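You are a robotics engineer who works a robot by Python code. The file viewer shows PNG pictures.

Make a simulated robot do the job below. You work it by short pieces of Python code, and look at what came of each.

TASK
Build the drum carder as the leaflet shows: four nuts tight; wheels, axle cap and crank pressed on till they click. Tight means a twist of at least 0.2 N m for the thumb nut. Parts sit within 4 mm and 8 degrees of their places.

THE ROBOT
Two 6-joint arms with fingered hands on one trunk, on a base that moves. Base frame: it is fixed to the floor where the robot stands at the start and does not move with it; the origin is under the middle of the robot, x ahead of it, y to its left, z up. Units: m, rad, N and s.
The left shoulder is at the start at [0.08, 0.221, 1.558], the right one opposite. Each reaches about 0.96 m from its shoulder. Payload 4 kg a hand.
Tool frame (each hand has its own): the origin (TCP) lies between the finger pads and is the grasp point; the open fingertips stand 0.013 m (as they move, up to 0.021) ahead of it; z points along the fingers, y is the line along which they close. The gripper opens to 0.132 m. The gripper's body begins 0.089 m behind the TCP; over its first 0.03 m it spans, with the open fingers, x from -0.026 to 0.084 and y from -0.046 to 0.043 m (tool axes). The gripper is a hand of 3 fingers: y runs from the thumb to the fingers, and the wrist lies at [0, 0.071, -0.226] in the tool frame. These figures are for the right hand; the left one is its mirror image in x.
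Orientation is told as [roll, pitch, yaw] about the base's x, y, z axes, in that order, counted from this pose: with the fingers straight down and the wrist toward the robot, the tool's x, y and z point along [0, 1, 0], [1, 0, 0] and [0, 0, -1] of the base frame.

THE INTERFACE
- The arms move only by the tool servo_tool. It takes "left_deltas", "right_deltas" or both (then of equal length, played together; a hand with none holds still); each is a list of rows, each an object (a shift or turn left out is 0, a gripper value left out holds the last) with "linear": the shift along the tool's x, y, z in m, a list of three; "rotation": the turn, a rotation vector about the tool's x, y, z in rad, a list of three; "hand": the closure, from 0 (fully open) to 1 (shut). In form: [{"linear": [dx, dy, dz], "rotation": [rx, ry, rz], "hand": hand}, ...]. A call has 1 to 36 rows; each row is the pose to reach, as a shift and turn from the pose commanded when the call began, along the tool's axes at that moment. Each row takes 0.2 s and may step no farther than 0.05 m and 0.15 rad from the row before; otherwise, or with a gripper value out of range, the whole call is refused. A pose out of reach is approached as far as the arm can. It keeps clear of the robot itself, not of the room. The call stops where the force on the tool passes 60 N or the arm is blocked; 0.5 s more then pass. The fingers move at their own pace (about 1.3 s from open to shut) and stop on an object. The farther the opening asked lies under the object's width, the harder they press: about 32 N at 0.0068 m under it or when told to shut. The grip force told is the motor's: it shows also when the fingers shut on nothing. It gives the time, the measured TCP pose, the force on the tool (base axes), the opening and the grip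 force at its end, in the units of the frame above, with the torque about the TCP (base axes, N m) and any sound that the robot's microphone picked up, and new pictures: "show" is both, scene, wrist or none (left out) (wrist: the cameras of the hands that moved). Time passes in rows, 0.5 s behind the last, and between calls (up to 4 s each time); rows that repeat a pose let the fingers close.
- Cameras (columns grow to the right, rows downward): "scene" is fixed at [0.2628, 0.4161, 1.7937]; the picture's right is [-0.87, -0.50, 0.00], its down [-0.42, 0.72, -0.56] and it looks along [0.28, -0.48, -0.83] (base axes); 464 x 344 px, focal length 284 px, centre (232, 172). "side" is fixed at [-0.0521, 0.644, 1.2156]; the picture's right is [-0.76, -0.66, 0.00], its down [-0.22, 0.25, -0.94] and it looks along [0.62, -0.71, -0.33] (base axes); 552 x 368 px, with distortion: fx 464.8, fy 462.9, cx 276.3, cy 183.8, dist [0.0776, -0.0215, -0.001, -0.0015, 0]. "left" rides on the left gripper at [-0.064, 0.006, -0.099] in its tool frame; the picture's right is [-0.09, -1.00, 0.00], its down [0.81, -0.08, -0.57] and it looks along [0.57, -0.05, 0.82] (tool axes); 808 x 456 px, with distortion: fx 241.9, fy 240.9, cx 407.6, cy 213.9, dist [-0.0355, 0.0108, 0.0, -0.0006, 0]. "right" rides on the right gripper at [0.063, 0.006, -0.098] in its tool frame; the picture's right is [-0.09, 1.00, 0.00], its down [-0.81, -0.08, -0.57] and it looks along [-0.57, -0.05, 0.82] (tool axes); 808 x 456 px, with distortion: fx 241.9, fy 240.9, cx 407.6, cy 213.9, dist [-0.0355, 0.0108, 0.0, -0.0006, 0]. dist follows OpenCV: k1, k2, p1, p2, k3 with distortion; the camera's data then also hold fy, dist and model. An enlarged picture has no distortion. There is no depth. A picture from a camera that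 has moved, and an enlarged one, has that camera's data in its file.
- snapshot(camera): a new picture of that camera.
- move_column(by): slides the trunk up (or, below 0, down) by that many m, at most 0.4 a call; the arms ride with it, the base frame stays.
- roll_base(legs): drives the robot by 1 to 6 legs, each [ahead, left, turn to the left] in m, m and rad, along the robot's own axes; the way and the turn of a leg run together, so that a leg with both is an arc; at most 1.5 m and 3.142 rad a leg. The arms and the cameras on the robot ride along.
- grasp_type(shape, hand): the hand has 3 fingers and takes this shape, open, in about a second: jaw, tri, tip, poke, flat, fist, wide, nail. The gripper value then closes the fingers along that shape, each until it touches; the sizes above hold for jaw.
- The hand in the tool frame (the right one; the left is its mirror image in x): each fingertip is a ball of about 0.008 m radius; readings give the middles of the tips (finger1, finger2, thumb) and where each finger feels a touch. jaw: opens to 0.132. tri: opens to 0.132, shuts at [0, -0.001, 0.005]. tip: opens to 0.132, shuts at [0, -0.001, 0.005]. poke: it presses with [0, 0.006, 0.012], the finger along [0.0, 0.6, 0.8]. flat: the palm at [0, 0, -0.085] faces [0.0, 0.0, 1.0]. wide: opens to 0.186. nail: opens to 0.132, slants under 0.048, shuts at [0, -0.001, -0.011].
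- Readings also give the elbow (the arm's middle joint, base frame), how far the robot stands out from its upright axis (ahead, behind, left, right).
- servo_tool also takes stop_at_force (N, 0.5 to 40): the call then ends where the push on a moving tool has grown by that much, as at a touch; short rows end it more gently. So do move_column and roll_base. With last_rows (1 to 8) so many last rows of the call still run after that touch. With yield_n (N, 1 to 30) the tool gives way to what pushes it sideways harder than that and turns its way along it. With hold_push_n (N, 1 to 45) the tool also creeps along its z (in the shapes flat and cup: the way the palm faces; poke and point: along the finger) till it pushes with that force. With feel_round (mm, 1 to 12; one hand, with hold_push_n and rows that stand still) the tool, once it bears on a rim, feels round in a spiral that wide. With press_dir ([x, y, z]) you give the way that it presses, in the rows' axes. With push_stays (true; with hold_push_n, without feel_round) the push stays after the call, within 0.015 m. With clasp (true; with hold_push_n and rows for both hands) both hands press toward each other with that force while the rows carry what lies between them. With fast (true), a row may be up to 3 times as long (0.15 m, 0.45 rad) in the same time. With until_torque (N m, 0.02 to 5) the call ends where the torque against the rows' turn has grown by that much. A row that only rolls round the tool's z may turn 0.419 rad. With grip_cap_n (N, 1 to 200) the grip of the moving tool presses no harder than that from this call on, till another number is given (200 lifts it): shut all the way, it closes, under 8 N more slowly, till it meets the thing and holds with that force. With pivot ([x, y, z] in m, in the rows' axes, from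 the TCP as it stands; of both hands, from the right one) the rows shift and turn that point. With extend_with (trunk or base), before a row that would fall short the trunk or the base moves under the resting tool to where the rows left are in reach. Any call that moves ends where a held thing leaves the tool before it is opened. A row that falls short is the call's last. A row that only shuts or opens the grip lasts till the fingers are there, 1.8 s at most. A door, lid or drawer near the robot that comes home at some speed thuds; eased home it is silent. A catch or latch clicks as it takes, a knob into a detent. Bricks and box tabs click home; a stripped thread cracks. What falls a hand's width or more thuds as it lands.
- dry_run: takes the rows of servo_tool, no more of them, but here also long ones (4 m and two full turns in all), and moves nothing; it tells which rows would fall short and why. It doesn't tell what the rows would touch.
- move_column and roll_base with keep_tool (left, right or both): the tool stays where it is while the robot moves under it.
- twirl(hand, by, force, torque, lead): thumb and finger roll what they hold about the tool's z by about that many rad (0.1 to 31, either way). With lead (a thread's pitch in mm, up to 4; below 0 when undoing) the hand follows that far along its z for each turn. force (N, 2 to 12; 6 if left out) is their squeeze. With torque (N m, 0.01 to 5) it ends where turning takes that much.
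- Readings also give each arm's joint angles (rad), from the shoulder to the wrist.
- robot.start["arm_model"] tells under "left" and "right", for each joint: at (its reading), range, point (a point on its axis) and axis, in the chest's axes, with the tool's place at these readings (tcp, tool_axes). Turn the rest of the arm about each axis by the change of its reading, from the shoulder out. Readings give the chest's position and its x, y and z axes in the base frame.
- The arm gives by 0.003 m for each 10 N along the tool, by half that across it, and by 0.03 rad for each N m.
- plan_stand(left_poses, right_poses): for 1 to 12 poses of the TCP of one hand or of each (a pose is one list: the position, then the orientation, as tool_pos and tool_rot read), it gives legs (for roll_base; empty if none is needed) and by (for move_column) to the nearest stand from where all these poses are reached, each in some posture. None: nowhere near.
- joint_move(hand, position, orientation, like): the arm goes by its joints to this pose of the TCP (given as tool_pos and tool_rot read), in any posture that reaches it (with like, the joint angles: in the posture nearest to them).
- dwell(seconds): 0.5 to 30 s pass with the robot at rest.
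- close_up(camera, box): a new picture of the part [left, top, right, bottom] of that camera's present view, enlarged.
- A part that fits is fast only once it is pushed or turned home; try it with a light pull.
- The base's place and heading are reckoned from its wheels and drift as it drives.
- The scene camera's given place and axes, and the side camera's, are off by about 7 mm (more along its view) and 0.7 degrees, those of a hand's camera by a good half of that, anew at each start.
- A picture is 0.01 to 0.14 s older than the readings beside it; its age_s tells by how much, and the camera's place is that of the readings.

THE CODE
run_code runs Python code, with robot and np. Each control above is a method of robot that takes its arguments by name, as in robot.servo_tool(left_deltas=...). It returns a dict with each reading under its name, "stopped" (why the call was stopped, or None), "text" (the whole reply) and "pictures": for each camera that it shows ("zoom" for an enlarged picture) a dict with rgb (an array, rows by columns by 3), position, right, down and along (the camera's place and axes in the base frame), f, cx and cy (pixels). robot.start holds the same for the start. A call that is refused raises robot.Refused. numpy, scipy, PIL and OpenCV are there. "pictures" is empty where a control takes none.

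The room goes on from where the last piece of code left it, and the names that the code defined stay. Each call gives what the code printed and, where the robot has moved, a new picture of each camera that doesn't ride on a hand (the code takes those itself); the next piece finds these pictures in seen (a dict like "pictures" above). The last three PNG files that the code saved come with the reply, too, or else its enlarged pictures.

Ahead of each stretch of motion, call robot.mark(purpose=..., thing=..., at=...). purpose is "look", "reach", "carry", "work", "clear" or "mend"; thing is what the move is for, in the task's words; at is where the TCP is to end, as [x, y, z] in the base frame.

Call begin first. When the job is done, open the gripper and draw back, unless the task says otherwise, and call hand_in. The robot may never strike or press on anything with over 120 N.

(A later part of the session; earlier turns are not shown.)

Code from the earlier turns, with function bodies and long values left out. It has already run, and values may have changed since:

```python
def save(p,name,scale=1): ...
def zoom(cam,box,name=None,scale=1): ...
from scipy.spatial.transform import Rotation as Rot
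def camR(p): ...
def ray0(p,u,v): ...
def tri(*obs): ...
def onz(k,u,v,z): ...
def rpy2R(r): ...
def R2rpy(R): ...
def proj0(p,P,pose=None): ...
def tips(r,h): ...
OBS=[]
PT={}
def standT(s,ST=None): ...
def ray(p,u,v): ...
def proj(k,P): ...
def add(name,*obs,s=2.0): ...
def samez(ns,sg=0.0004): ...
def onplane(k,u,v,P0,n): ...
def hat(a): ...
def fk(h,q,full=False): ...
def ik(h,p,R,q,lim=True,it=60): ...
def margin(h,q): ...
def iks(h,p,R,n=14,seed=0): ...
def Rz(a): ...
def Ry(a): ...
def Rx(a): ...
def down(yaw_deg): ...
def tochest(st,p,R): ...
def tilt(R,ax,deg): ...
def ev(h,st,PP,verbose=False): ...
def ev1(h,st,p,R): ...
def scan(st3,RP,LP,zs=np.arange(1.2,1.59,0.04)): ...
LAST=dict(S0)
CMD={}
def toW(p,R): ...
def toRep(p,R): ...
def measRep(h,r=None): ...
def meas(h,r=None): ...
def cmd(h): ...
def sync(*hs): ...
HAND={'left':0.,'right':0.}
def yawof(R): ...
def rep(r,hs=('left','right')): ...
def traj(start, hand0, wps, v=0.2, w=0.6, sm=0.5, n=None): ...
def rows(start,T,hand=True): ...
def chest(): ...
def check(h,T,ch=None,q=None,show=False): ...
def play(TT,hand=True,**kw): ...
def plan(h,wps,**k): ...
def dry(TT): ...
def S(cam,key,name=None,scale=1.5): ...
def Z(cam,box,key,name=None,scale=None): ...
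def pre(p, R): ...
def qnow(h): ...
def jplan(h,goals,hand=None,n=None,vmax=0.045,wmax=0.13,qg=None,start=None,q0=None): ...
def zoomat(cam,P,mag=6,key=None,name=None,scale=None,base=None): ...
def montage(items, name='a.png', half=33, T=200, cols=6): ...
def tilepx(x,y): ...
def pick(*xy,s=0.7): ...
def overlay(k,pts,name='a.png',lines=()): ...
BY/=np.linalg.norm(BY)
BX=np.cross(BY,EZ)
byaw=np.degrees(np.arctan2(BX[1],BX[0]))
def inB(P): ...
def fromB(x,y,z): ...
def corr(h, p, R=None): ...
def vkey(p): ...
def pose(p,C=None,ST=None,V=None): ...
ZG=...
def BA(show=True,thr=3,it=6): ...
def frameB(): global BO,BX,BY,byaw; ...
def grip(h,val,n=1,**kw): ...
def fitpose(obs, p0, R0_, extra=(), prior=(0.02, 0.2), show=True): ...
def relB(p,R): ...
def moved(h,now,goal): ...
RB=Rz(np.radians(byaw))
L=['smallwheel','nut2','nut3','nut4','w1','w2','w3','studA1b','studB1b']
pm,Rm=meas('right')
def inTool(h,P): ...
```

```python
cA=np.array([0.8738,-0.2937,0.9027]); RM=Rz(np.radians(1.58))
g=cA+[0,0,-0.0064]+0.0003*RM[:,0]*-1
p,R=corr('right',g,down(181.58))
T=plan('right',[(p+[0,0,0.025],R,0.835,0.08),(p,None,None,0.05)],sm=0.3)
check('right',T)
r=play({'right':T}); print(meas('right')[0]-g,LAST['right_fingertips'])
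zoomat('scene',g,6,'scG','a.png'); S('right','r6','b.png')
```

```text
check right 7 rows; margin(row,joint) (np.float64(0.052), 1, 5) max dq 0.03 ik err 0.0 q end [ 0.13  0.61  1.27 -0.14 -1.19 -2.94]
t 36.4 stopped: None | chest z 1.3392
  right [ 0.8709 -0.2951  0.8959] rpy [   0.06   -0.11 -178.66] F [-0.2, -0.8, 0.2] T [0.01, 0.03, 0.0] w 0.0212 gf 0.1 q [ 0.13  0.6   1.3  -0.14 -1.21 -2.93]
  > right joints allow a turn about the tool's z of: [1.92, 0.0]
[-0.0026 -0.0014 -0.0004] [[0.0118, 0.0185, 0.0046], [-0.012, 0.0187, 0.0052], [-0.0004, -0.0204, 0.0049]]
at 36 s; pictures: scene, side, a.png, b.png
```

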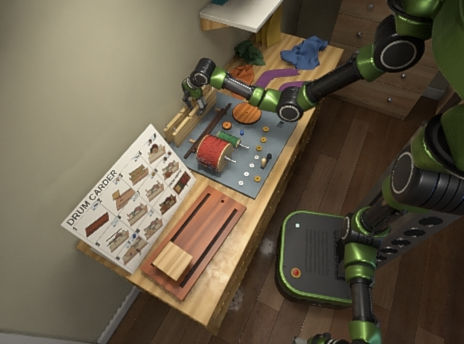

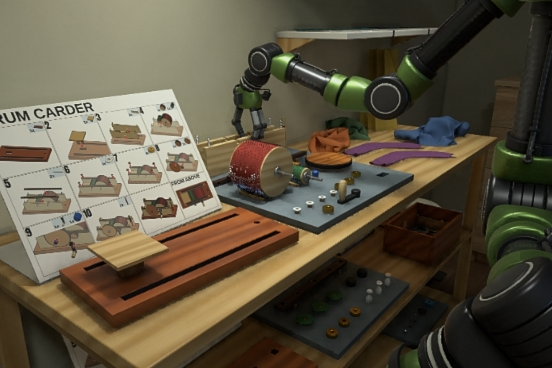

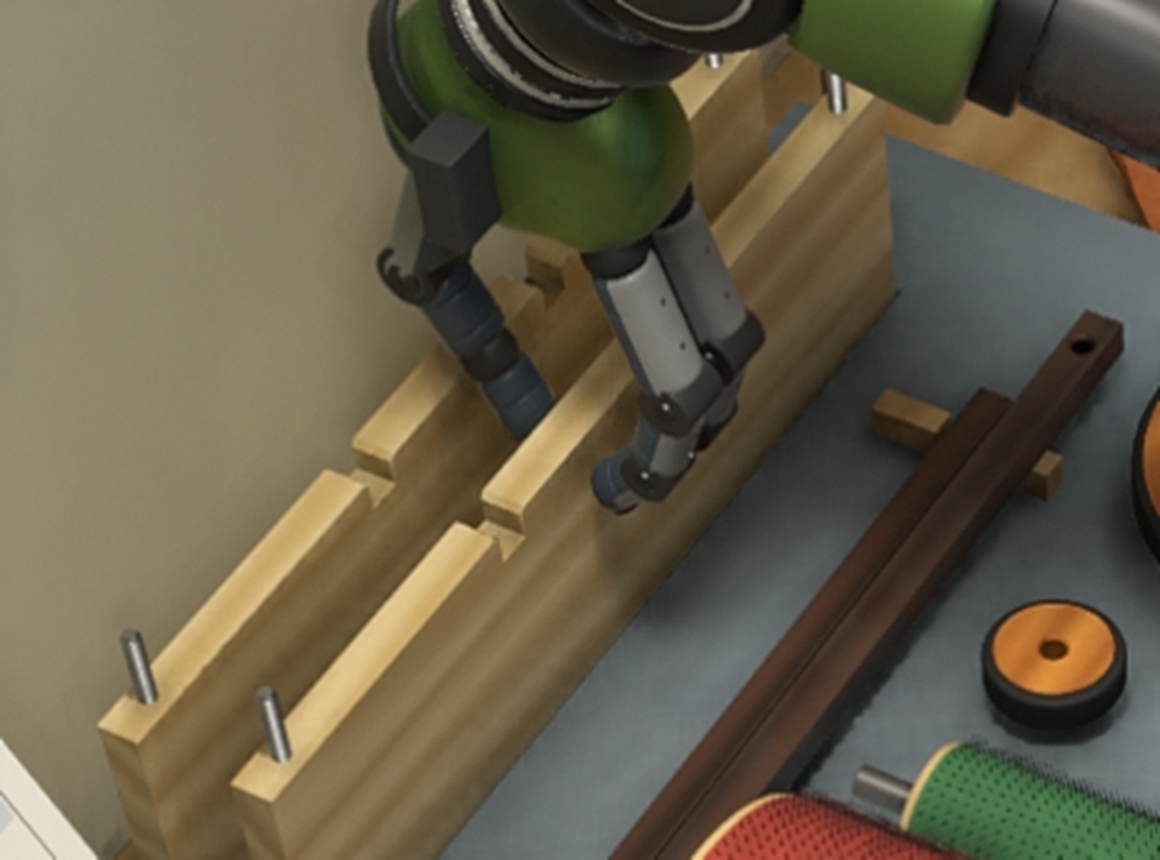

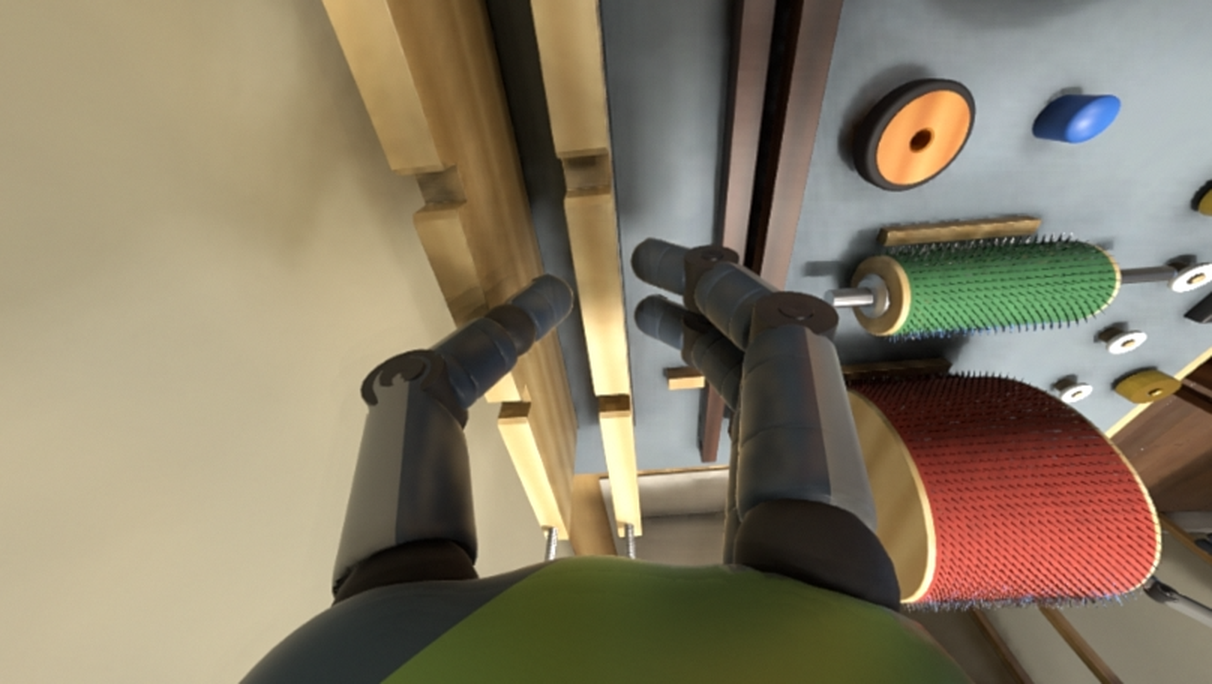

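```python
p,R=corr('right',g+[-0.0003,0,0],down(181.58))
r=play({'right':[(p,R,0.85),(p,R,0.9),(p,R,1.0),(p,R,1.0)]}); print(LAST['right_fingertips'])
pg,Rg=meas('right'); print(pg-cA)
slotB=fromB(0.062,0,0); slotF=fromB(-0.062,0,0)
p0,Rc0=cmd('right'); Rp=Rz(np.radians(byaw-1.58))@Rc0
hov=slotB+[0,0,0.099+0.014-0.0064]
T=plan('right',[(p0+[0,0,0.025],None,None,0.06),([p0[0]-0.01,p0[1],1.06],None,None,0.2),([0.70,-0.27,1.062],None),([0.635,-0.12,1.06],Rp),([slotB[0],0.12,1.045],None),(hov+[0,0,0.05],None),(hov,None,None,0.1)],v=0.2)
check('right',T,show=True); dry({'right':T})
```

```text
t 38.1 stopped: None | chest z 1.3392
  right [ 0.8743 -0.2931  0.8971] rpy [   0.     -0.17 -178.43] F [-0.9, -0.2, -0.3] T [0.04, 0.11, -0.02] w 0.0153 gf 32.0 q [ 0.14  0.61  1.28 -0.14 -1.2  -2.94]
  > left_mean force: [0.12, -0.28, 0.11]
  > right_mean force: [-1.07, -0.37, 0.16]
  > right_touch: [[0.0117, 0.0082, 0.0037], [-0.0124, 0.0073, 0.0044], [-0.0005, -0.0057, 0.0021]]
  > right joints allow a turn about the tool's z of: [1.745, 0.0]
[[0.0117, 0.0125, 0.0042], [-0.0122, 0.0129, 0.0035], [-0.0005, -0.0114, 0.0025]]
[ 0.0005  0.0006 -0.0056]
    0 [ 0.8758 -0.2923  0.8992] [ 0.13  0.62  1.26 -0.14 -1.19 -2.94] 0.0 elbow [ 0.4762 -0.3716  1.0563]
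    1 [ 0.8758 -0.2923  0.9065] [ 0.13  0.62  1.28 -0.13 -1.21 -2.94] 0.0 elbow [ 0.4775 -0.3713  1.0574]
    2 [ 0.8753 -0.2923  0.9226] [ 0.13  0.63  1.31 -0.13 -1.25 -2.95] 0.0 elbow [ 0.4802 -0.3706  1.0599]
    3 [ 0.8737 -0.2923  0.9502] [ 0.13  0.65  1.36 -0.13 -1.32 -2.96] 0.0 elbow [ 0.4853 -0.3692  1.0648]
    4 [ 0.871  -0.2923  0.9879] [ 0.13  0.69  1.41 -0.13 -1.41 -2.97] 0.0 elbow [ 0.4939 -0.3669  1.0734]
    5 [ 0.8669 -0.2921  1.026 ] [ 0.13  0.72  1.47 -0.13 -1.5  -2.98] 0.0 elbow [ 0.5034 -0.3642  1.0837]
    6 [ 0.8516 -0.2903  1.0502] [ 0.12  0.72  1.55 -0.13 -1.58 -2.98] 0.0 elbow [ 0.503  -0.3616  1.084 ]
    7 [ 0.8213 -0.2863  1.0604] [ 0.1   0.68  1.67 -0.15 -1.67 -2.98] 0.0 elbow [ 0.4901 -0.3591  1.0717]
    8 [ 0.7819 -0.281   1.061 ] [ 0.07  0.61  1.82 -0.17 -1.74 -2.97] 0.0 elbow [ 0.4687 -0.3571  1.0532]
    9 [ 0.7426 -0.2755  1.0615] [ 0.03  0.54  1.95 -0.2  -1.81 -2.96] 0.0 elbow [ 0.4473 -0.3551  1.0374]
    10 [ 0.7095 -0.2618  1.0617] [-0.02  0.49  2.05 -0.24 -1.86 -2.93] 0.0 elbow [ 0.4295 -0.3488  1.0271]
    11 [ 0.6858 -0.2355  1.0615] [-0.1   0.47  2.08 -0.3  -1.89 -2.88] 0.0 elbow [ 0.4173 -0.3361  1.0232]
    12 [ 0.6695 -0.1996  1.0611] [-0.2   0.48  2.07 -0.38 -1.91 -2.81] 0.0 elbow [ 0.4094 -0.3181  1.0245]
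    13 [ 0.6536 -0.163   1.0606] [-0.29  0.49  2.04 -0.45 -1.92 -2.75] 0.0 elbow [ 0.4022 -0.2995  1.0276]
    14 [ 0.6412 -0.1257  1.0596] [-0.37  0.52  1.98 -0.5  -1.92 -2.68] 0.0 elbow [ 0.3967 -0.2805  1.0332]
    15 [ 0.6346 -0.0872  1.0579] [-0.44  0.56  1.9  -0.54 -1.91 -2.61] 0.0 elbow [ 0.3941 -0.261   1.042 ]
    16 [ 0.633  -0.0476  1.0555] [-0.5   0.61  1.79 -0.56 -1.88 -2.54] 0.0 elbow [ 0.3941 -0.241   1.0541]
    17 [ 0.632  -0.0079  1.053 ] [-0.55  0.67  1.67 -0.58 -1.84 -2.48] 0.0 elbow [ 0.3944 -0.2205  1.0688]
    18 [0.6309 0.0317 1.0505] [-0.59  0.73  1.53 -0.59 -1.8  -2.41] 0.0 elbow [ 0.3948 -0.1997  1.0863]
    19 [0.6298 0.0714 1.048 ] [-0.63  0.81  1.38 -0.6  -1.75 -2.33] 0.0 elbow [ 0.3953 -0.1784  1.1076]
    20 [0.629  0.1058 1.0399] [-0.67  0.87  1.22 -0.61 -1.69 -2.26] 0.0 elbow [ 0.3952 -0.1609  1.128 ]
    21 [0.6286 0.1354 1.0195] [-0.69  0.93  1.04 -0.61 -1.6  -2.17] 0.0 elbow [ 0.3943 -0.1473  1.1456]
    22 [0.6285 0.1541 0.991 ] [-0.7   0.97  0.89 -0.62 -1.51 -2.09] 0.0 elbow [ 0.3936 -0.1391  1.1574]
    23 [0.6285 0.1629 0.9662] [-0.71  0.99  0.77 -0.63 -1.44 -2.04] 0.0 elbow [ 0.3936 -0.1349  1.1643]
    24 [0.6285 0.1639 0.9469] [-0.71  0.99  0.72 -0.63 -1.4  -2.  ] 0.0 elbow [ 0.3933 -0.1349  1.1641]
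    25 [0.6285 0.1639 0.9349] [-0.71  0.99  0.69 -0.63 -1.37 -1.98] 0.0 elbow [ 0.3933 -0.1349  1.164 ]
    26 [0.6285 0.1639 0.9308] [-0.71  0.99  0.67 -0.64 -1.36 -1.97] 0.0 elbow [ 0.3933 -0.1349  1.1641]
 check right 27 rows; margin(row,joint) (np.float64(0.022), 6, 5) max dq 0.17 ik err 0.0 q end [-0.71  0.99  0.67 -0.64 -1.36 -1.97]
 dry: every row is in reach
right fingertips at the last pose, as now bent (base frame): [[0.614, 0.154, 0.926], [0.615, 0.178, 0.926], [0.64, 0.165, 0.928]]
at 38 s; pictures: scene, side
```

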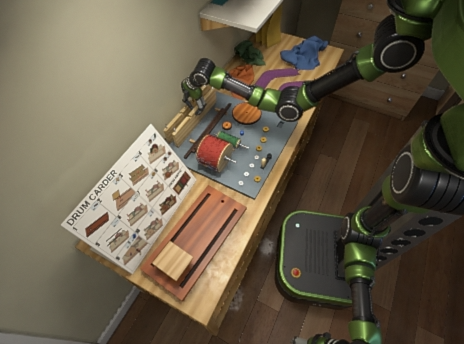

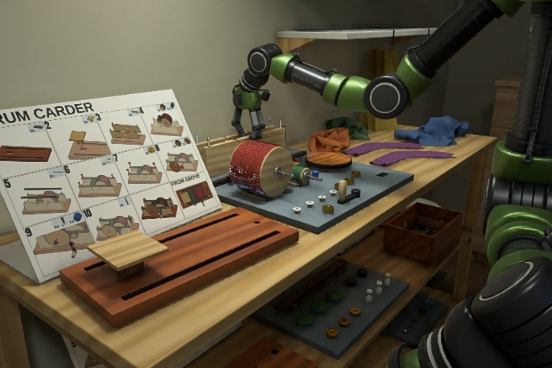

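```python
hov=slotB+[0,0,0.093+0.053]
T=plan('right',[(p0+[0,0,0.025],None,None,0.06),([p0[0]-0.01,p0[1],1.06],None,None,0.2),([0.70,-0.27,1.062],None),([0.635,-0.12,1.06],Rp),([slotB[0],0.125,1.05],None),(hov+[0,0,0.03],None),(hov,None,None,0.1)],v=0.2)
robot.mark(purpose='carry',thing='side wall',at=[float(slotB[0]),float(slotB[1]),0.903])
r=play({'right':T}); print(LAST['right_fingertips'])
S('right','r7','a.png'); zoomat('side',slotB+[0,0,0.07],2.0,'sdA','b.png',2.5); zoomat('side',[0.98,-0.545,1.14],6,'sdW','c.png')
```

```text
t 43.9 stopped: None | chest z 1.3385
  right [0.6298 0.1658 0.9704] rpy [ -0.11  -0.11 176.97] F [0.8, -0.7, -2.8] T [-0.03, 0.01, 0.02] w 0.0149 gf 31.7 q [-0.71  0.98  0.81 -0.62 -1.46 -2.05]
  > right_touch: [[0.0118, 0.0065, 0.0042], [-0.0124, 0.0069, 0.0035], [0.0003, -0.0068, 0.0023]]
  > right joints allow a turn about the tool's z of: [0.349, -0.873]
[[0.0124, 0.0126, 0.0042], [-0.0114, 0.0124, 0.0036], [-0.0005, -0.0114, 0.0025]]
at 44 s; pictures: scene, side, a.png, b.png, c.png
```

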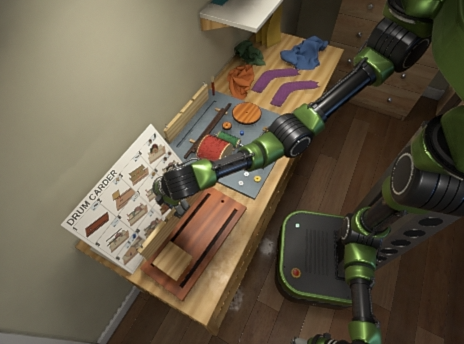

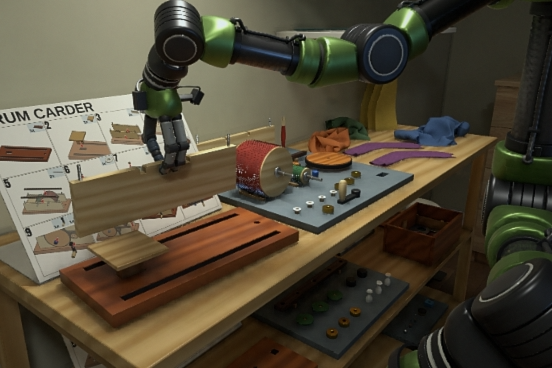

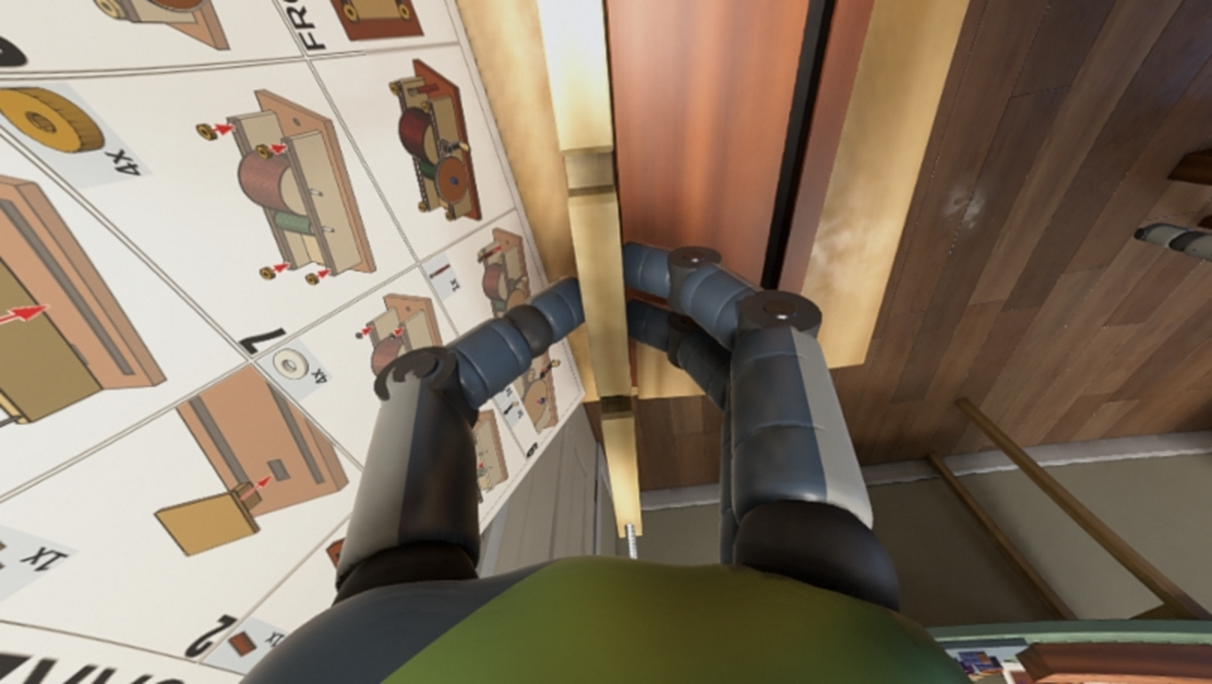

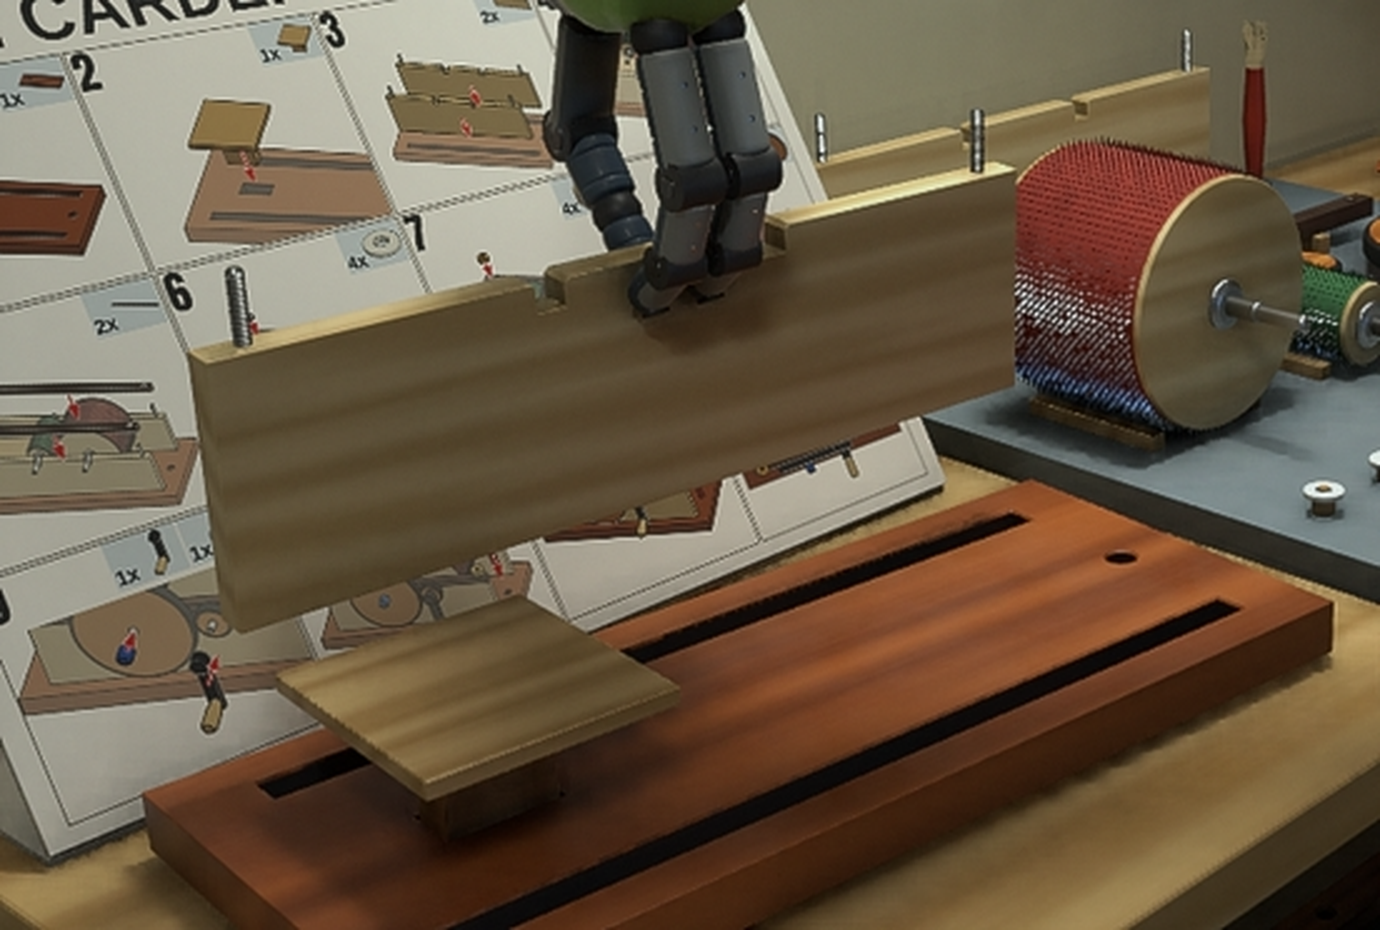

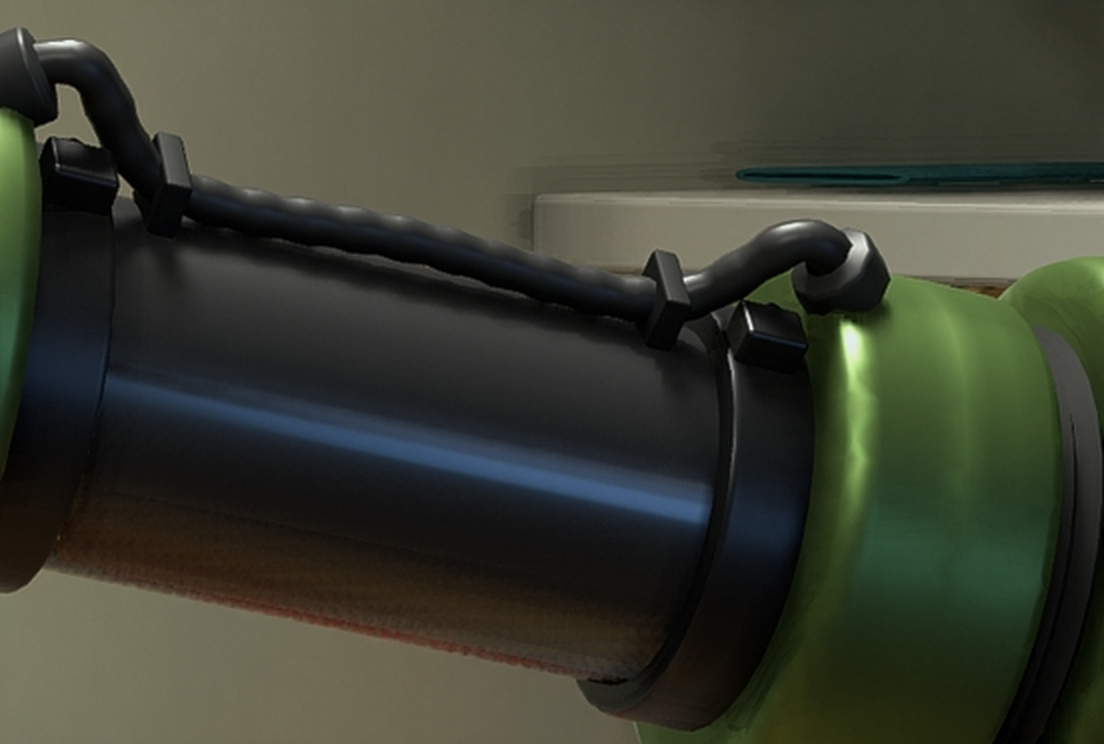

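```python
print('wall',tri(('sdW',535,195),('scW',558,190)))
HL,HT,HH=0.165,0.007,0.098
CH=dict(TLn=(-HT,HL,0),TLf=(HT,HL,0),TRn=(-HT,-HL,0),TRf=(HT,-HL,0),BLn=(-HT,HL,-HH),BLf=(HT,HL,-HH),BRn=(-HT,-HL,-HH),sL=(0,.1505,0),sR=(0,-.1505,0),
  n1n=(-HT,-0.0537,0),n1f=(HT,-0.0537,0),n2n=(-HT,-0.0393,0),n2f=(HT,-0.0393,0),n3n=(-HT,0.0393,0),n3f=(HT,0.0393,0),n4n=(-HT,0.0537,0),n4f=(HT,0.0537,0))
def mont(model,p,R,spec,name='a.png',half=50,**k):
    montage([(c,n,p+R@np.asarray(model[n],float)) for c,ns in spec for n in ns.split()],name,half=half,**k)
def mobs(model,*xy):
    out=[]
    for x,y in xy:
        key,lab,u,v=tilepx(x,y); out.append((key,u,v,model[lab]))
    return out
pm,Rm=meas('right'); pc_=pm+[0,0,0.0056]; Rc_=Rm@Rg.T@RM
mont(CH,pc_,Rc_,[('side','TLn TLf TRn BLn BLf BRn'),('scene','TLn TLf BLn BLf sL'),('right','n1n n1f n2n n2f n4n n4f TLf')])
```

```text
wall (array([ 0.9782, -0.5384,  1.1846]), [0.3, 0.3])
at 44 s; pictures: a.png
```

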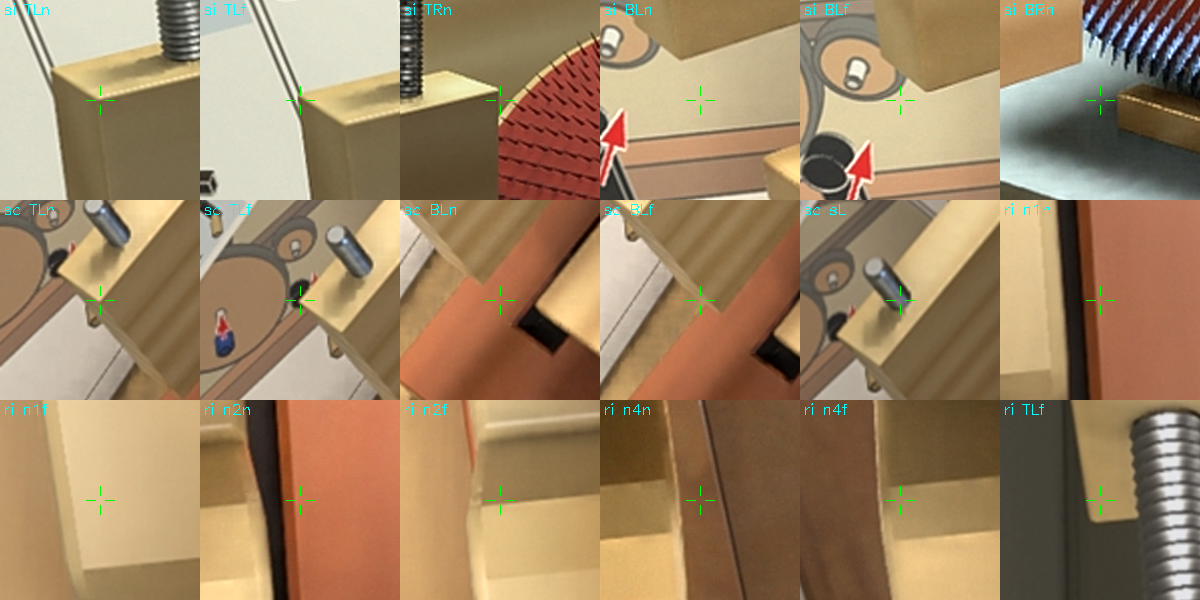

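```python
CHm=dict(CH); 
for k in ('BLn','BLf','BRn'): CHm[k]=(lambda e,M=CH[k]:(M[0],M[1],-e[0]))
obs=mobs(CHm,(101,98),(301,97),(497,90),(681,59),(1081,61),(100,303),(303,301),(482,284),(897,302),(1092,522))
pc_,Rc_=fitpose(obs,pc_,Rc_,extra=(0.095,))
print(relB(pc_,Rc_),'tcp',inB(pm),np.degrees(R2rpy(Rm)))
HH=0.092
for y in (HL,-HL): print(inB(pc_+Rc_@[0,y,-HH]))
```

```text
res px [-1.6 -0.5 -2.  -2.7  0.3 -0.5 -0.2 -0.2 -0.3  0.4 -0.8 -1.8 -2.7 -1.3  0.1 -0.   0.5 -1.6  2.8 -3. ] extra [0.0943]
(array([ 63.5,   2. , 153.3]), array([-0.13, -3.08,  0.31])) tcp [0.0632 0.0019 0.1462] [ -0.1146  -0.1146 176.9734]
[0.0675 0.1668 0.061 ]
[ 0.0693 -0.1632  0.0618]
at 44 s; pictures: none, as the robot has not moved
```

```python
HH=0.0943
for k in ('BLn','BLf','BRn'): CH[k]=(CH[k][0],CH[k][1],-HH)
def hold(h,p,R):
    pm,Rm=meas(h); return Rm.T@(p-pm),Rm.T@R
def held(h,ih):
    pm,Rm=meas(h); return pm+Rm@ih[0],Rm@ih[1]
IH=hold('right',pc_,Rc_)
p1,R1=moved('right',held('right',IH),(slotB+[0,0,HH+0.005],RB))
T=plan('right',[(p1+[0,0,0.045],R1,None,0.04),(p1,None,None,0.06)],sm=0.4,w=0.15); check('right',T)
r=play({'right':T}); pc_,Rc_=held('right',IH); print(relB(pc_,Rc_))
mont(CH,pc_,Rc_,[('side','TLn TLf TRn BLn BLf BRn'),('scene','TLn TLf BLn BLf sL TRn')])
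```

```text
check right 8 rows; margin(row,joint) (np.float64(0.551), 1, 4) max dq 0.03 ik err 0.0 q end [-0.69  0.99  0.64 -0.58 -1.35 -1.97]
t 46.7 stopped: None | chest z 1.3385
  right [0.6276 0.162  0.9179] rpy [ -0.11  -2.92 176.4 ] F [1.1, 0.0, -2.8] T [0.02, -0.05, -0.01] w 0.0142 gf 31.4 q [-0.7   0.98  0.66 -0.59 -1.36 -1.97]
  > right_touch: [[0.012, 0.0072, 0.0036], [-0.0119, 0.0072, 0.0039], [0.0003, -0.0071, 0.0023]]
  > right joints allow a turn about the tool's z of: [0.175, -0.873]
(array([ 61.8,  -1.9, 100.8]), array([-0.14, -0.27, -0.26]))
at 47 s; pictures: scene, side, a.png
```

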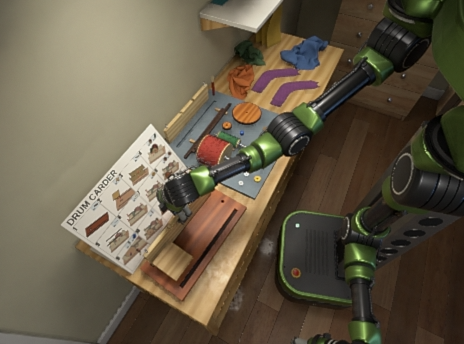

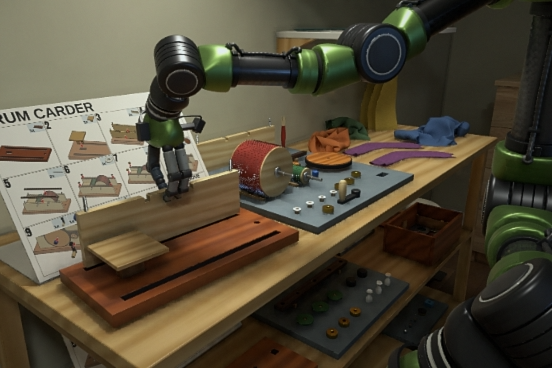

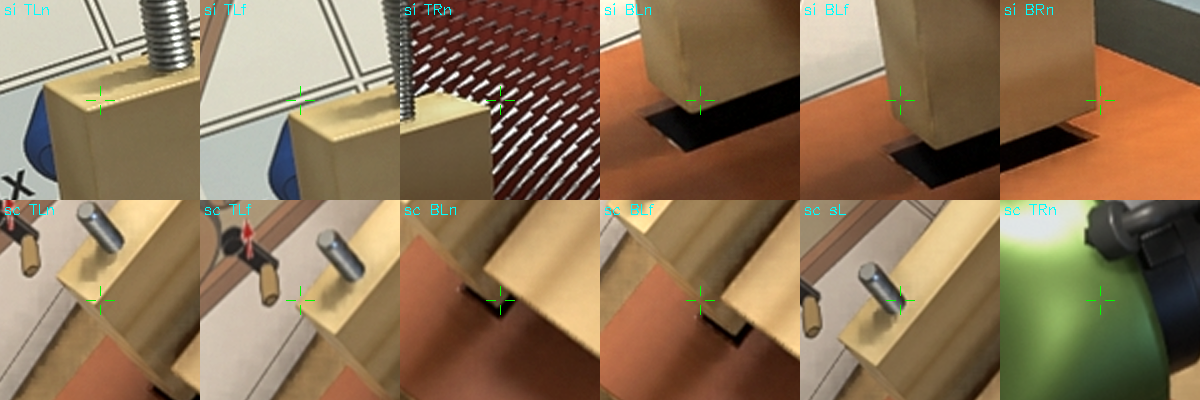

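```python
obs=mobs(CH,(90,111),(290,115),(490,109),(693,113),(888,117),(1094,114),(97,306),(297,306),(896,305))
pc_,Rc_=fitpose(obs,pc_,Rc_); print(relB(pc_,Rc_))
for y in (HL,-HL): print(inB(pc_+Rc_@[0,y,-HH]))
print('cmd-meas',cmd('right')[0]-meas('right')[0])
```

```text
res px [-0.4  0.5 -0.4 -1.   0.1  1.1 -0.7  0.9  1.8 -0.7 -0.3 -0.8 -0.2 -0.1 -0.2  0.1  0.3  0.4] extra []
(array([62.5, -0.4, 99.1]), array([-0.05,  0.3 , -0.16]))
[0.0624 0.1645 0.0046]
[ 0.0615 -0.1655  0.0049]
cmd-meas [-0.001   0.0001 -0.0016]
at 47 s; pictures: none, as the robot has not moved
```

```python
NRD={'left':3,'right':3}
def sync(*hs):
    for h in hs or ('left','right'): CMD[h]=measRep(h); NRD[h]=1
def fuse(h):
    NRD[h]=min(NRD[h]+1,6); g_=1/NRD[h]; p,R=CMD[h]; pm,Rm=measRep(h)
    CMD[h]=(p+g_*(pm-p),Rot.from_rotvec(g_*Rot.from_matrix(Rm@R.T).as_rotvec()).as_matrix()@R)
def play(TT,hand=True,fu=True,**kw):
    N=max(len(T) for T in TT.values())
    for h in TT: TT[h]=TT[h]+[TT[h][-1]]*(N-len(TT[h]))
    parts=int(np.ceil(N/36)); cut=[round(i*N/parts) for i in range(parts+1)]
    for a,b in zip(cut[:-1],cut[1:]):
        st={h:cmd(h) for h in TT}
        r=robot.servo_tool(**{h+'_deltas':rows(st[h],TT[h][a:b],hand) for h in TT},**kw); rep(r,list(TT))
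        for h in TT:
            if hand: HAND[h]=TT[h][b-1][2]
            CMD[h]=toRep(*TT[h][b-1][:2])
            if r['stopped'] and 'on the row' in r['stopped'] and 'hold_push_n' not in kw:
                pts=[(st[h][0],st[h][1])]+[t[:2] for t in TT[h][a:b]]; pm=meas(h)[0]; best=None
                for u,w in zip(pts[:-1],pts[1:]):
                    d=w[0]-u[0]; s=np.clip((pm-u[0])@d/max(d@d,1e-12),0,1); q=u[0]+s*d
                    if best is None or np.linalg.norm(q-pm)<best[0]: best=(np.linalg.norm(q-pm),q,w[1] if s>0.5 else u[1])
                CMD[h]=toRep(best[1],best[2]); print('  (on line)',best[1])
            elif r['stopped'] or np.linalg.norm(CMD[h][0]-measRep(h)[0])>0.007 or 'hold_push_n' in kw or 'yield_n' in kw: sync(h); print('  (resynced)')
            elif fu and np.linalg.norm(LAST[h+'_force'])<4.5: fuse(h)
        if r['stopped']: break
    return r
def hold(h,p,R):
    pm,Rm=cmd(h); return Rm.T@(p-pm),Rm.T@R
def held(h,ih):
    pm,Rm=cmd(h); return pm+Rm@ih[0],Rm@ih[1]
IH=hold('right',pc_,Rc_)
p1,R1=moved('right',(pc_,Rc_),(slotB+[0,0,HH+0.002],RB))
T=plan('right',[(p1,R1,None,0.02),(p1-[0,0,0.02],None,None,0.025)],sm=0.2)
r=play({'right':T},stop_at_force=10); pc_,Rc_=held('right',IH); print(relB(pc_,Rc_))
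mont(CH,pc_,Rc_,[('side','TLn TLf TRn BLn BLf BRn'),('scene','TLn TLf sL')])
```

```text
t 48.5 stopped: stopped in row 6 (right hand): the force on the tool changed by as much as was asked; the commanded pose now lies on the row's line, as far along as the tool got | chest z 1.3405
  right [0.6283 0.1659 0.9039] rpy [ -0.4   -2.75 176.29] F [0.3, 3.5, -1.1] T [-0.03, 0.0, 0.03] w 0.0141 gf 32.2 q [-0.7   1.    0.6  -0.6  -1.31 -1.94]
  > right_touch: [[0.0115, 0.0071, 0.0044], [-0.0124, 0.007, 0.0041], [0.0001, -0.0073, 0.0022]]
  > right joints allow a turn about the tool's z of: [0.175, -0.873]
  > stopped in row 6 (right hand): the force on the tool changed by as much as was asked; the commanded pose now lies on the row's line, as far along as the tool got
  (on line) [0.6261 0.1625 0.9039]
(array([62. , -0. , 86.7]), array([0., 0., 0.]))
at 49 s; pictures: scene, side, a.png
```

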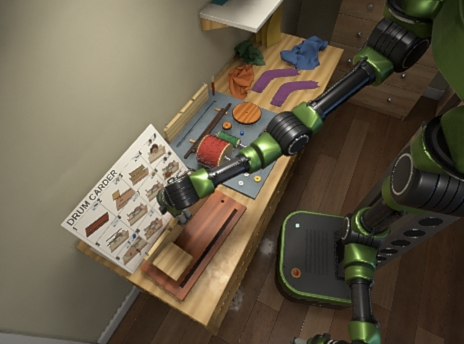

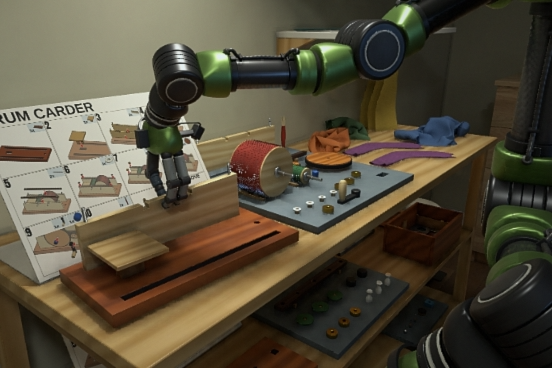

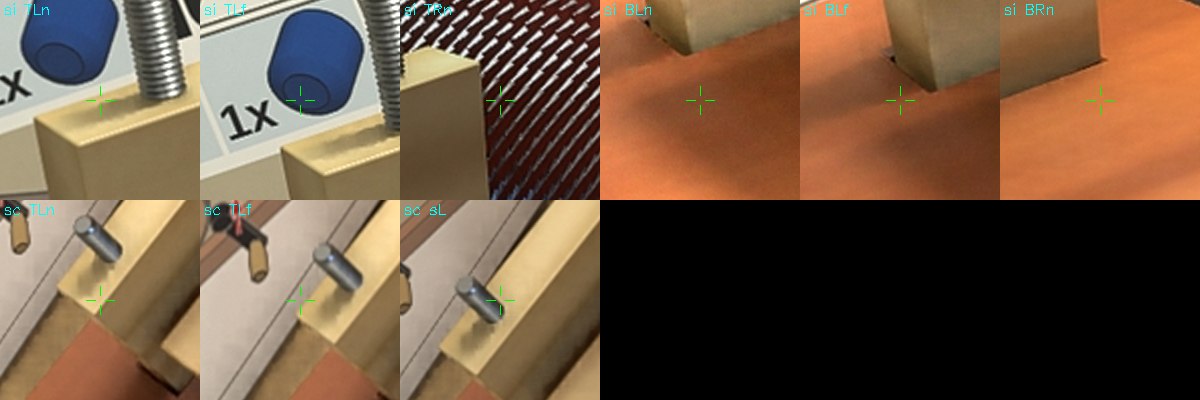

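```python
obs=mobs(CH,(77,141),(281,147),(478,62),(95,313),(297,317),(493,315))
obs[0]=obs[0]; 
pc2,Rc2=fitpose(obs,pc_,Rc_,prior=(0.02,np.array([0.2,0.005,0.003]))); print(relB(pc2,Rc2))
for y in (HL,-HL): print(inB(pc2+Rc2@[0,y,-HH]))
montage([('side','R',fromB(0.055,-0.165,0)),('side','L',fromB(0.055,0.165,0))],'a.png',half=50,T=500)
```

```text
res px [ 0.8  1.9 -0.9 -1.8  0.5 -0.  -0.1  1.  -1.1 -0.8  0.6 -0.3] extra []
(array([63. ,  3.4, 87.6]), array([-2.27, -0.06,  0.07]))
[ 0.0629  0.1645 -0.0132]
[ 0.0633 -0.1652 -0.0001]
at 49 s; pictures: a.png
```

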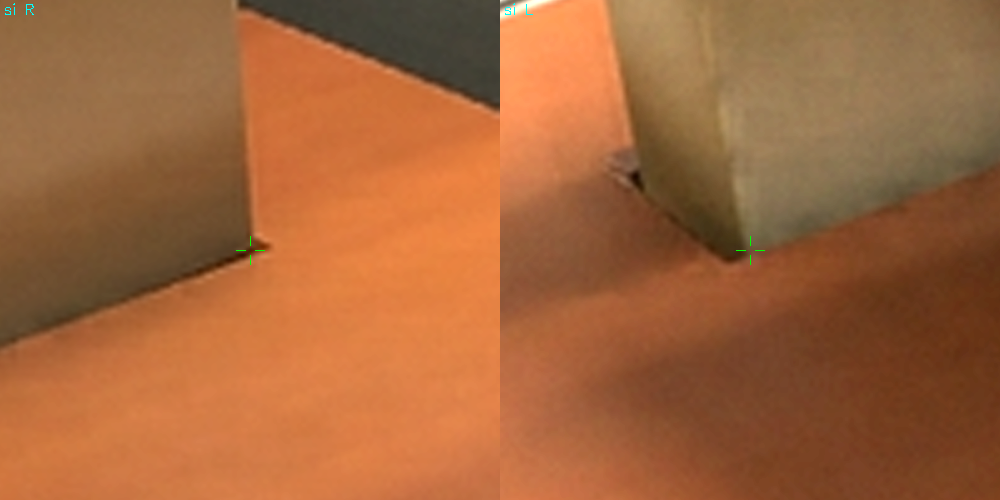

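```python
p0,Rc0=cmd('right'); Rn=tilt(tilt(Rc0,[0,0,1],-0.2),BX,1.0)
robot.mark(purpose='work',thing='side wall',at=[float(p0[0]),float(p0[1]),float(p0[2]-0.008)])
T=plan('right',[(p0-0.0005*BX+0.001*BY-[0,0,0.002],Rn,None,0.006),(p0-0.0005*BX-[0,0,0.014],None,None,0.015)],sm=0.2)
r=play({'right':T},stop_at_force=16)
mont(CH,slotB+[0,0,HH-0.014],RB,[('side','TLn TLf TRn'),('scene','TLn TLf sL')])
```

```text
t 50.5 stopped: stopped in row 7 (right hand): the force on the tool changed by as much as was asked; the commanded pose now lies on the row's line, as far along as the tool got | chest z 1.3381
  right [0.627  0.1651 0.905 ] rpy [ -1.2   -2.29 176.52] F [0.6, 2.0, 1.4] T [-0.04, 0.03, 0.0] w 0.0141 gf 32.1 q [-0.7   0.97  0.63 -0.6  -1.32 -1.94]
  > right_touch: [[0.0106, 0.0074, 0.0029], [-0.0121, 0.0064, 0.0042], [0.0008, -0.007, 0.0013]]
  > right joints allow a turn about the tool's z of: [0.175, -0.873]
  > stopped in row 7 (right hand): the force on the tool changed by as much as was asked; the commanded pose now lies on the row's line, as far along as the tool got
  (on line) [0.6261 0.1625 0.9039]
at 51 s; pictures: scene, side, a.png
```

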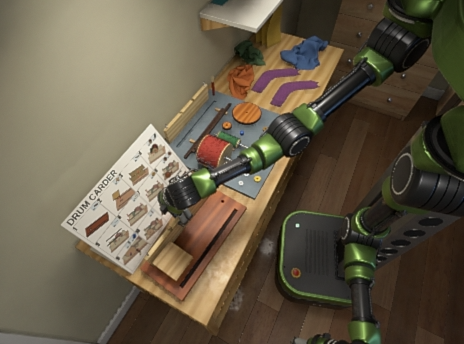

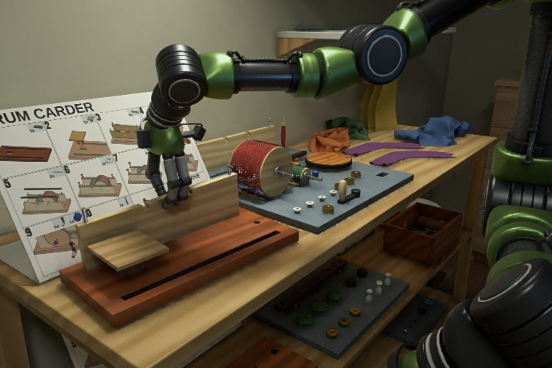

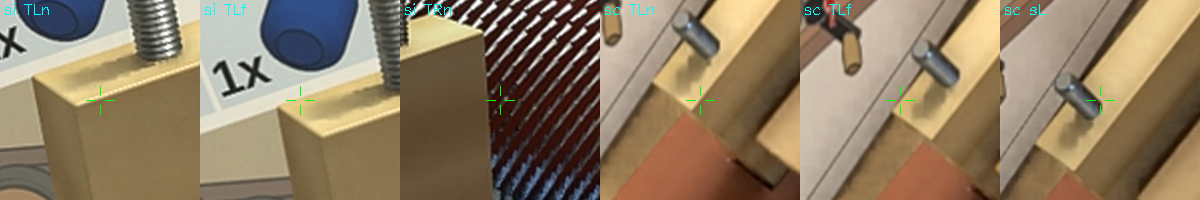

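```python
CMD['right']=toRep(p0-0.0005*BX+0.0008*BY+[0,0,0.0003],Rn)
robot.mark(purpose='mend',thing='side wall',at=[float(p0[0]),float(p0[1]),float(p0[2]+0.007)])
p0,Rc0=cmd('right')
T=plan('right',[(p0+[0,0,0.006],None,None,0.012)],sm=0.2)
r=play({'right':T},fu=False)
pc_=slotB+[0,0,HH-0.001]
mont(CH,pc_,RB,[('side','TLn TLf TRn BLn BLf BRn'),('scene','TLn TLf sL')])
```

```text
t 51.7 stopped: None | chest z 1.3383
  right [0.627  0.1642 0.9074] rpy [ -0.97  -2.81 176.52] F [-0.1, -1.5, -3.0] T [-0.03, 0.02, 0.0] w 0.0139 gf 31.8 q [-0.7   0.97  0.65 -0.59 -1.34 -1.96]
  > right_touch: [[0.0108, 0.0073, 0.0036], [-0.0126, 0.0065, 0.004], [0.0003, -0.0069, 0.0026]]
  > right joints allow a turn about the tool's z of: [0.175, -0.873]
at 52 s; pictures: scene, side, a.png
```

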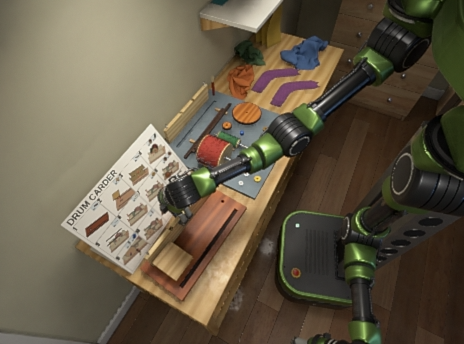

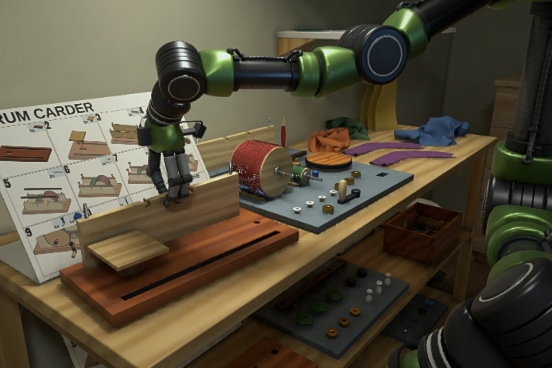

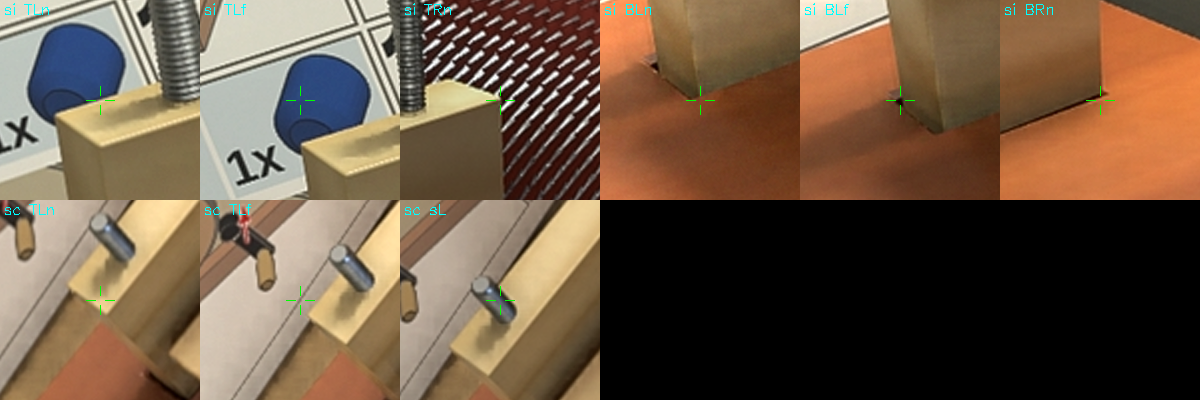

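```python
obs=mobs(CH,(99,144),(302,147),(499,93),(1102,94),(105,314),(309,317),(505,315))
pc2,Rc2=fitpose(obs,pc_,RB,prior=(0.02,np.array([0.2,0.05,0.05]))); print(relB(pc2,Rc2))
for y in (HL,-HL): print(inB(pc2+Rc2@[0,y,-HH]))
montage([('side','R',fromB(0.055,-0.165,0)),('side','L',fromB(0.055,0.165,0))],'a.png',half=30,T=500)
Z('right',[340,0,500,140],'r8','b.png')
```

```text
res px [ 0.7  1.1 -1.  -1.3 -0.8  1.   0.9 -0.8  1.   0.7 -1.1 -0.9  0.6 -0. ] extra []
(array([60.4,  1.6, 91.4]), array([-1.22, -0.37,  0.12]))
[ 0.0607  0.1646 -0.0064]
[ 0.0614 -0.1654  0.0006]
at 52 s; pictures: a.png, b.png
```

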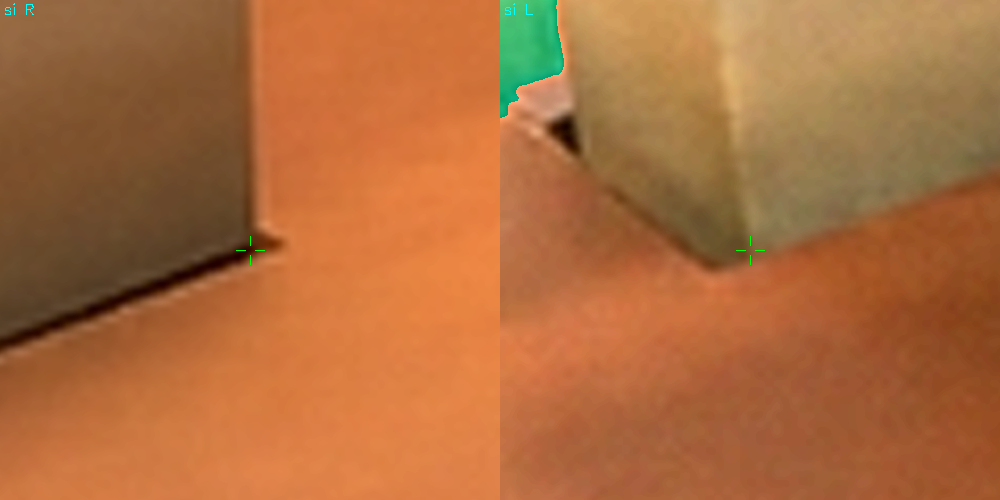

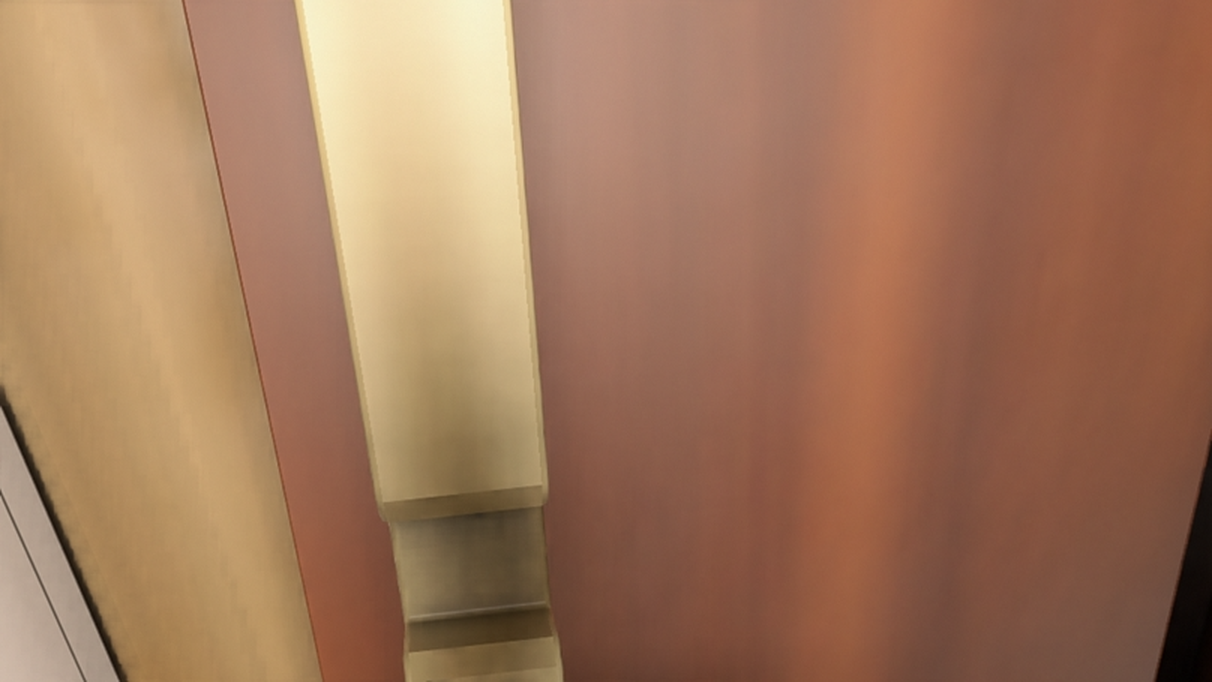

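```python
p0,Rc0=cmd('right')
p1,R1=moved('right',(pc2,Rc2),(fromB(0.0613,0.0006,HH-0.004),tilt(tilt(RB,BX,0.25),[0,0,1],0.12)))
print(p1-p0)
T=plan('right',[(p1,R1,None,0.004)],sm=0.2,w=0.04)
r=play({'right':T},fu=False)
pc_=slotB+[0,0,HH-0.004]
mont(CH,pc_,RB,[('side','TLn TLf TRn BLn BLf BRn'),('scene','TLn TLf sL')])
```

```text
[ 0.0008 -0.0009 -0.0011]
t 53.0 stopped: None | chest z 1.3384
  right [0.6256 0.1633 0.9078] rpy [ -2.75  -3.09 176.57] F [-0.9, -0.5, -3.1] T [0.0, 0.03, 0.04] w 0.0139 gf 32.5 q [-0.69  0.93  0.72 -0.57 -1.34 -1.96]
  > right_touch: [[0.0116, 0.0069, 0.0042], [-0.0127, 0.0067, 0.004], [0.0003, -0.0074, 0.0017]]
  > right joints allow a turn about the tool's z of: [0.349, -0.873]
at 53 s; pictures: scene, side, a.png
```

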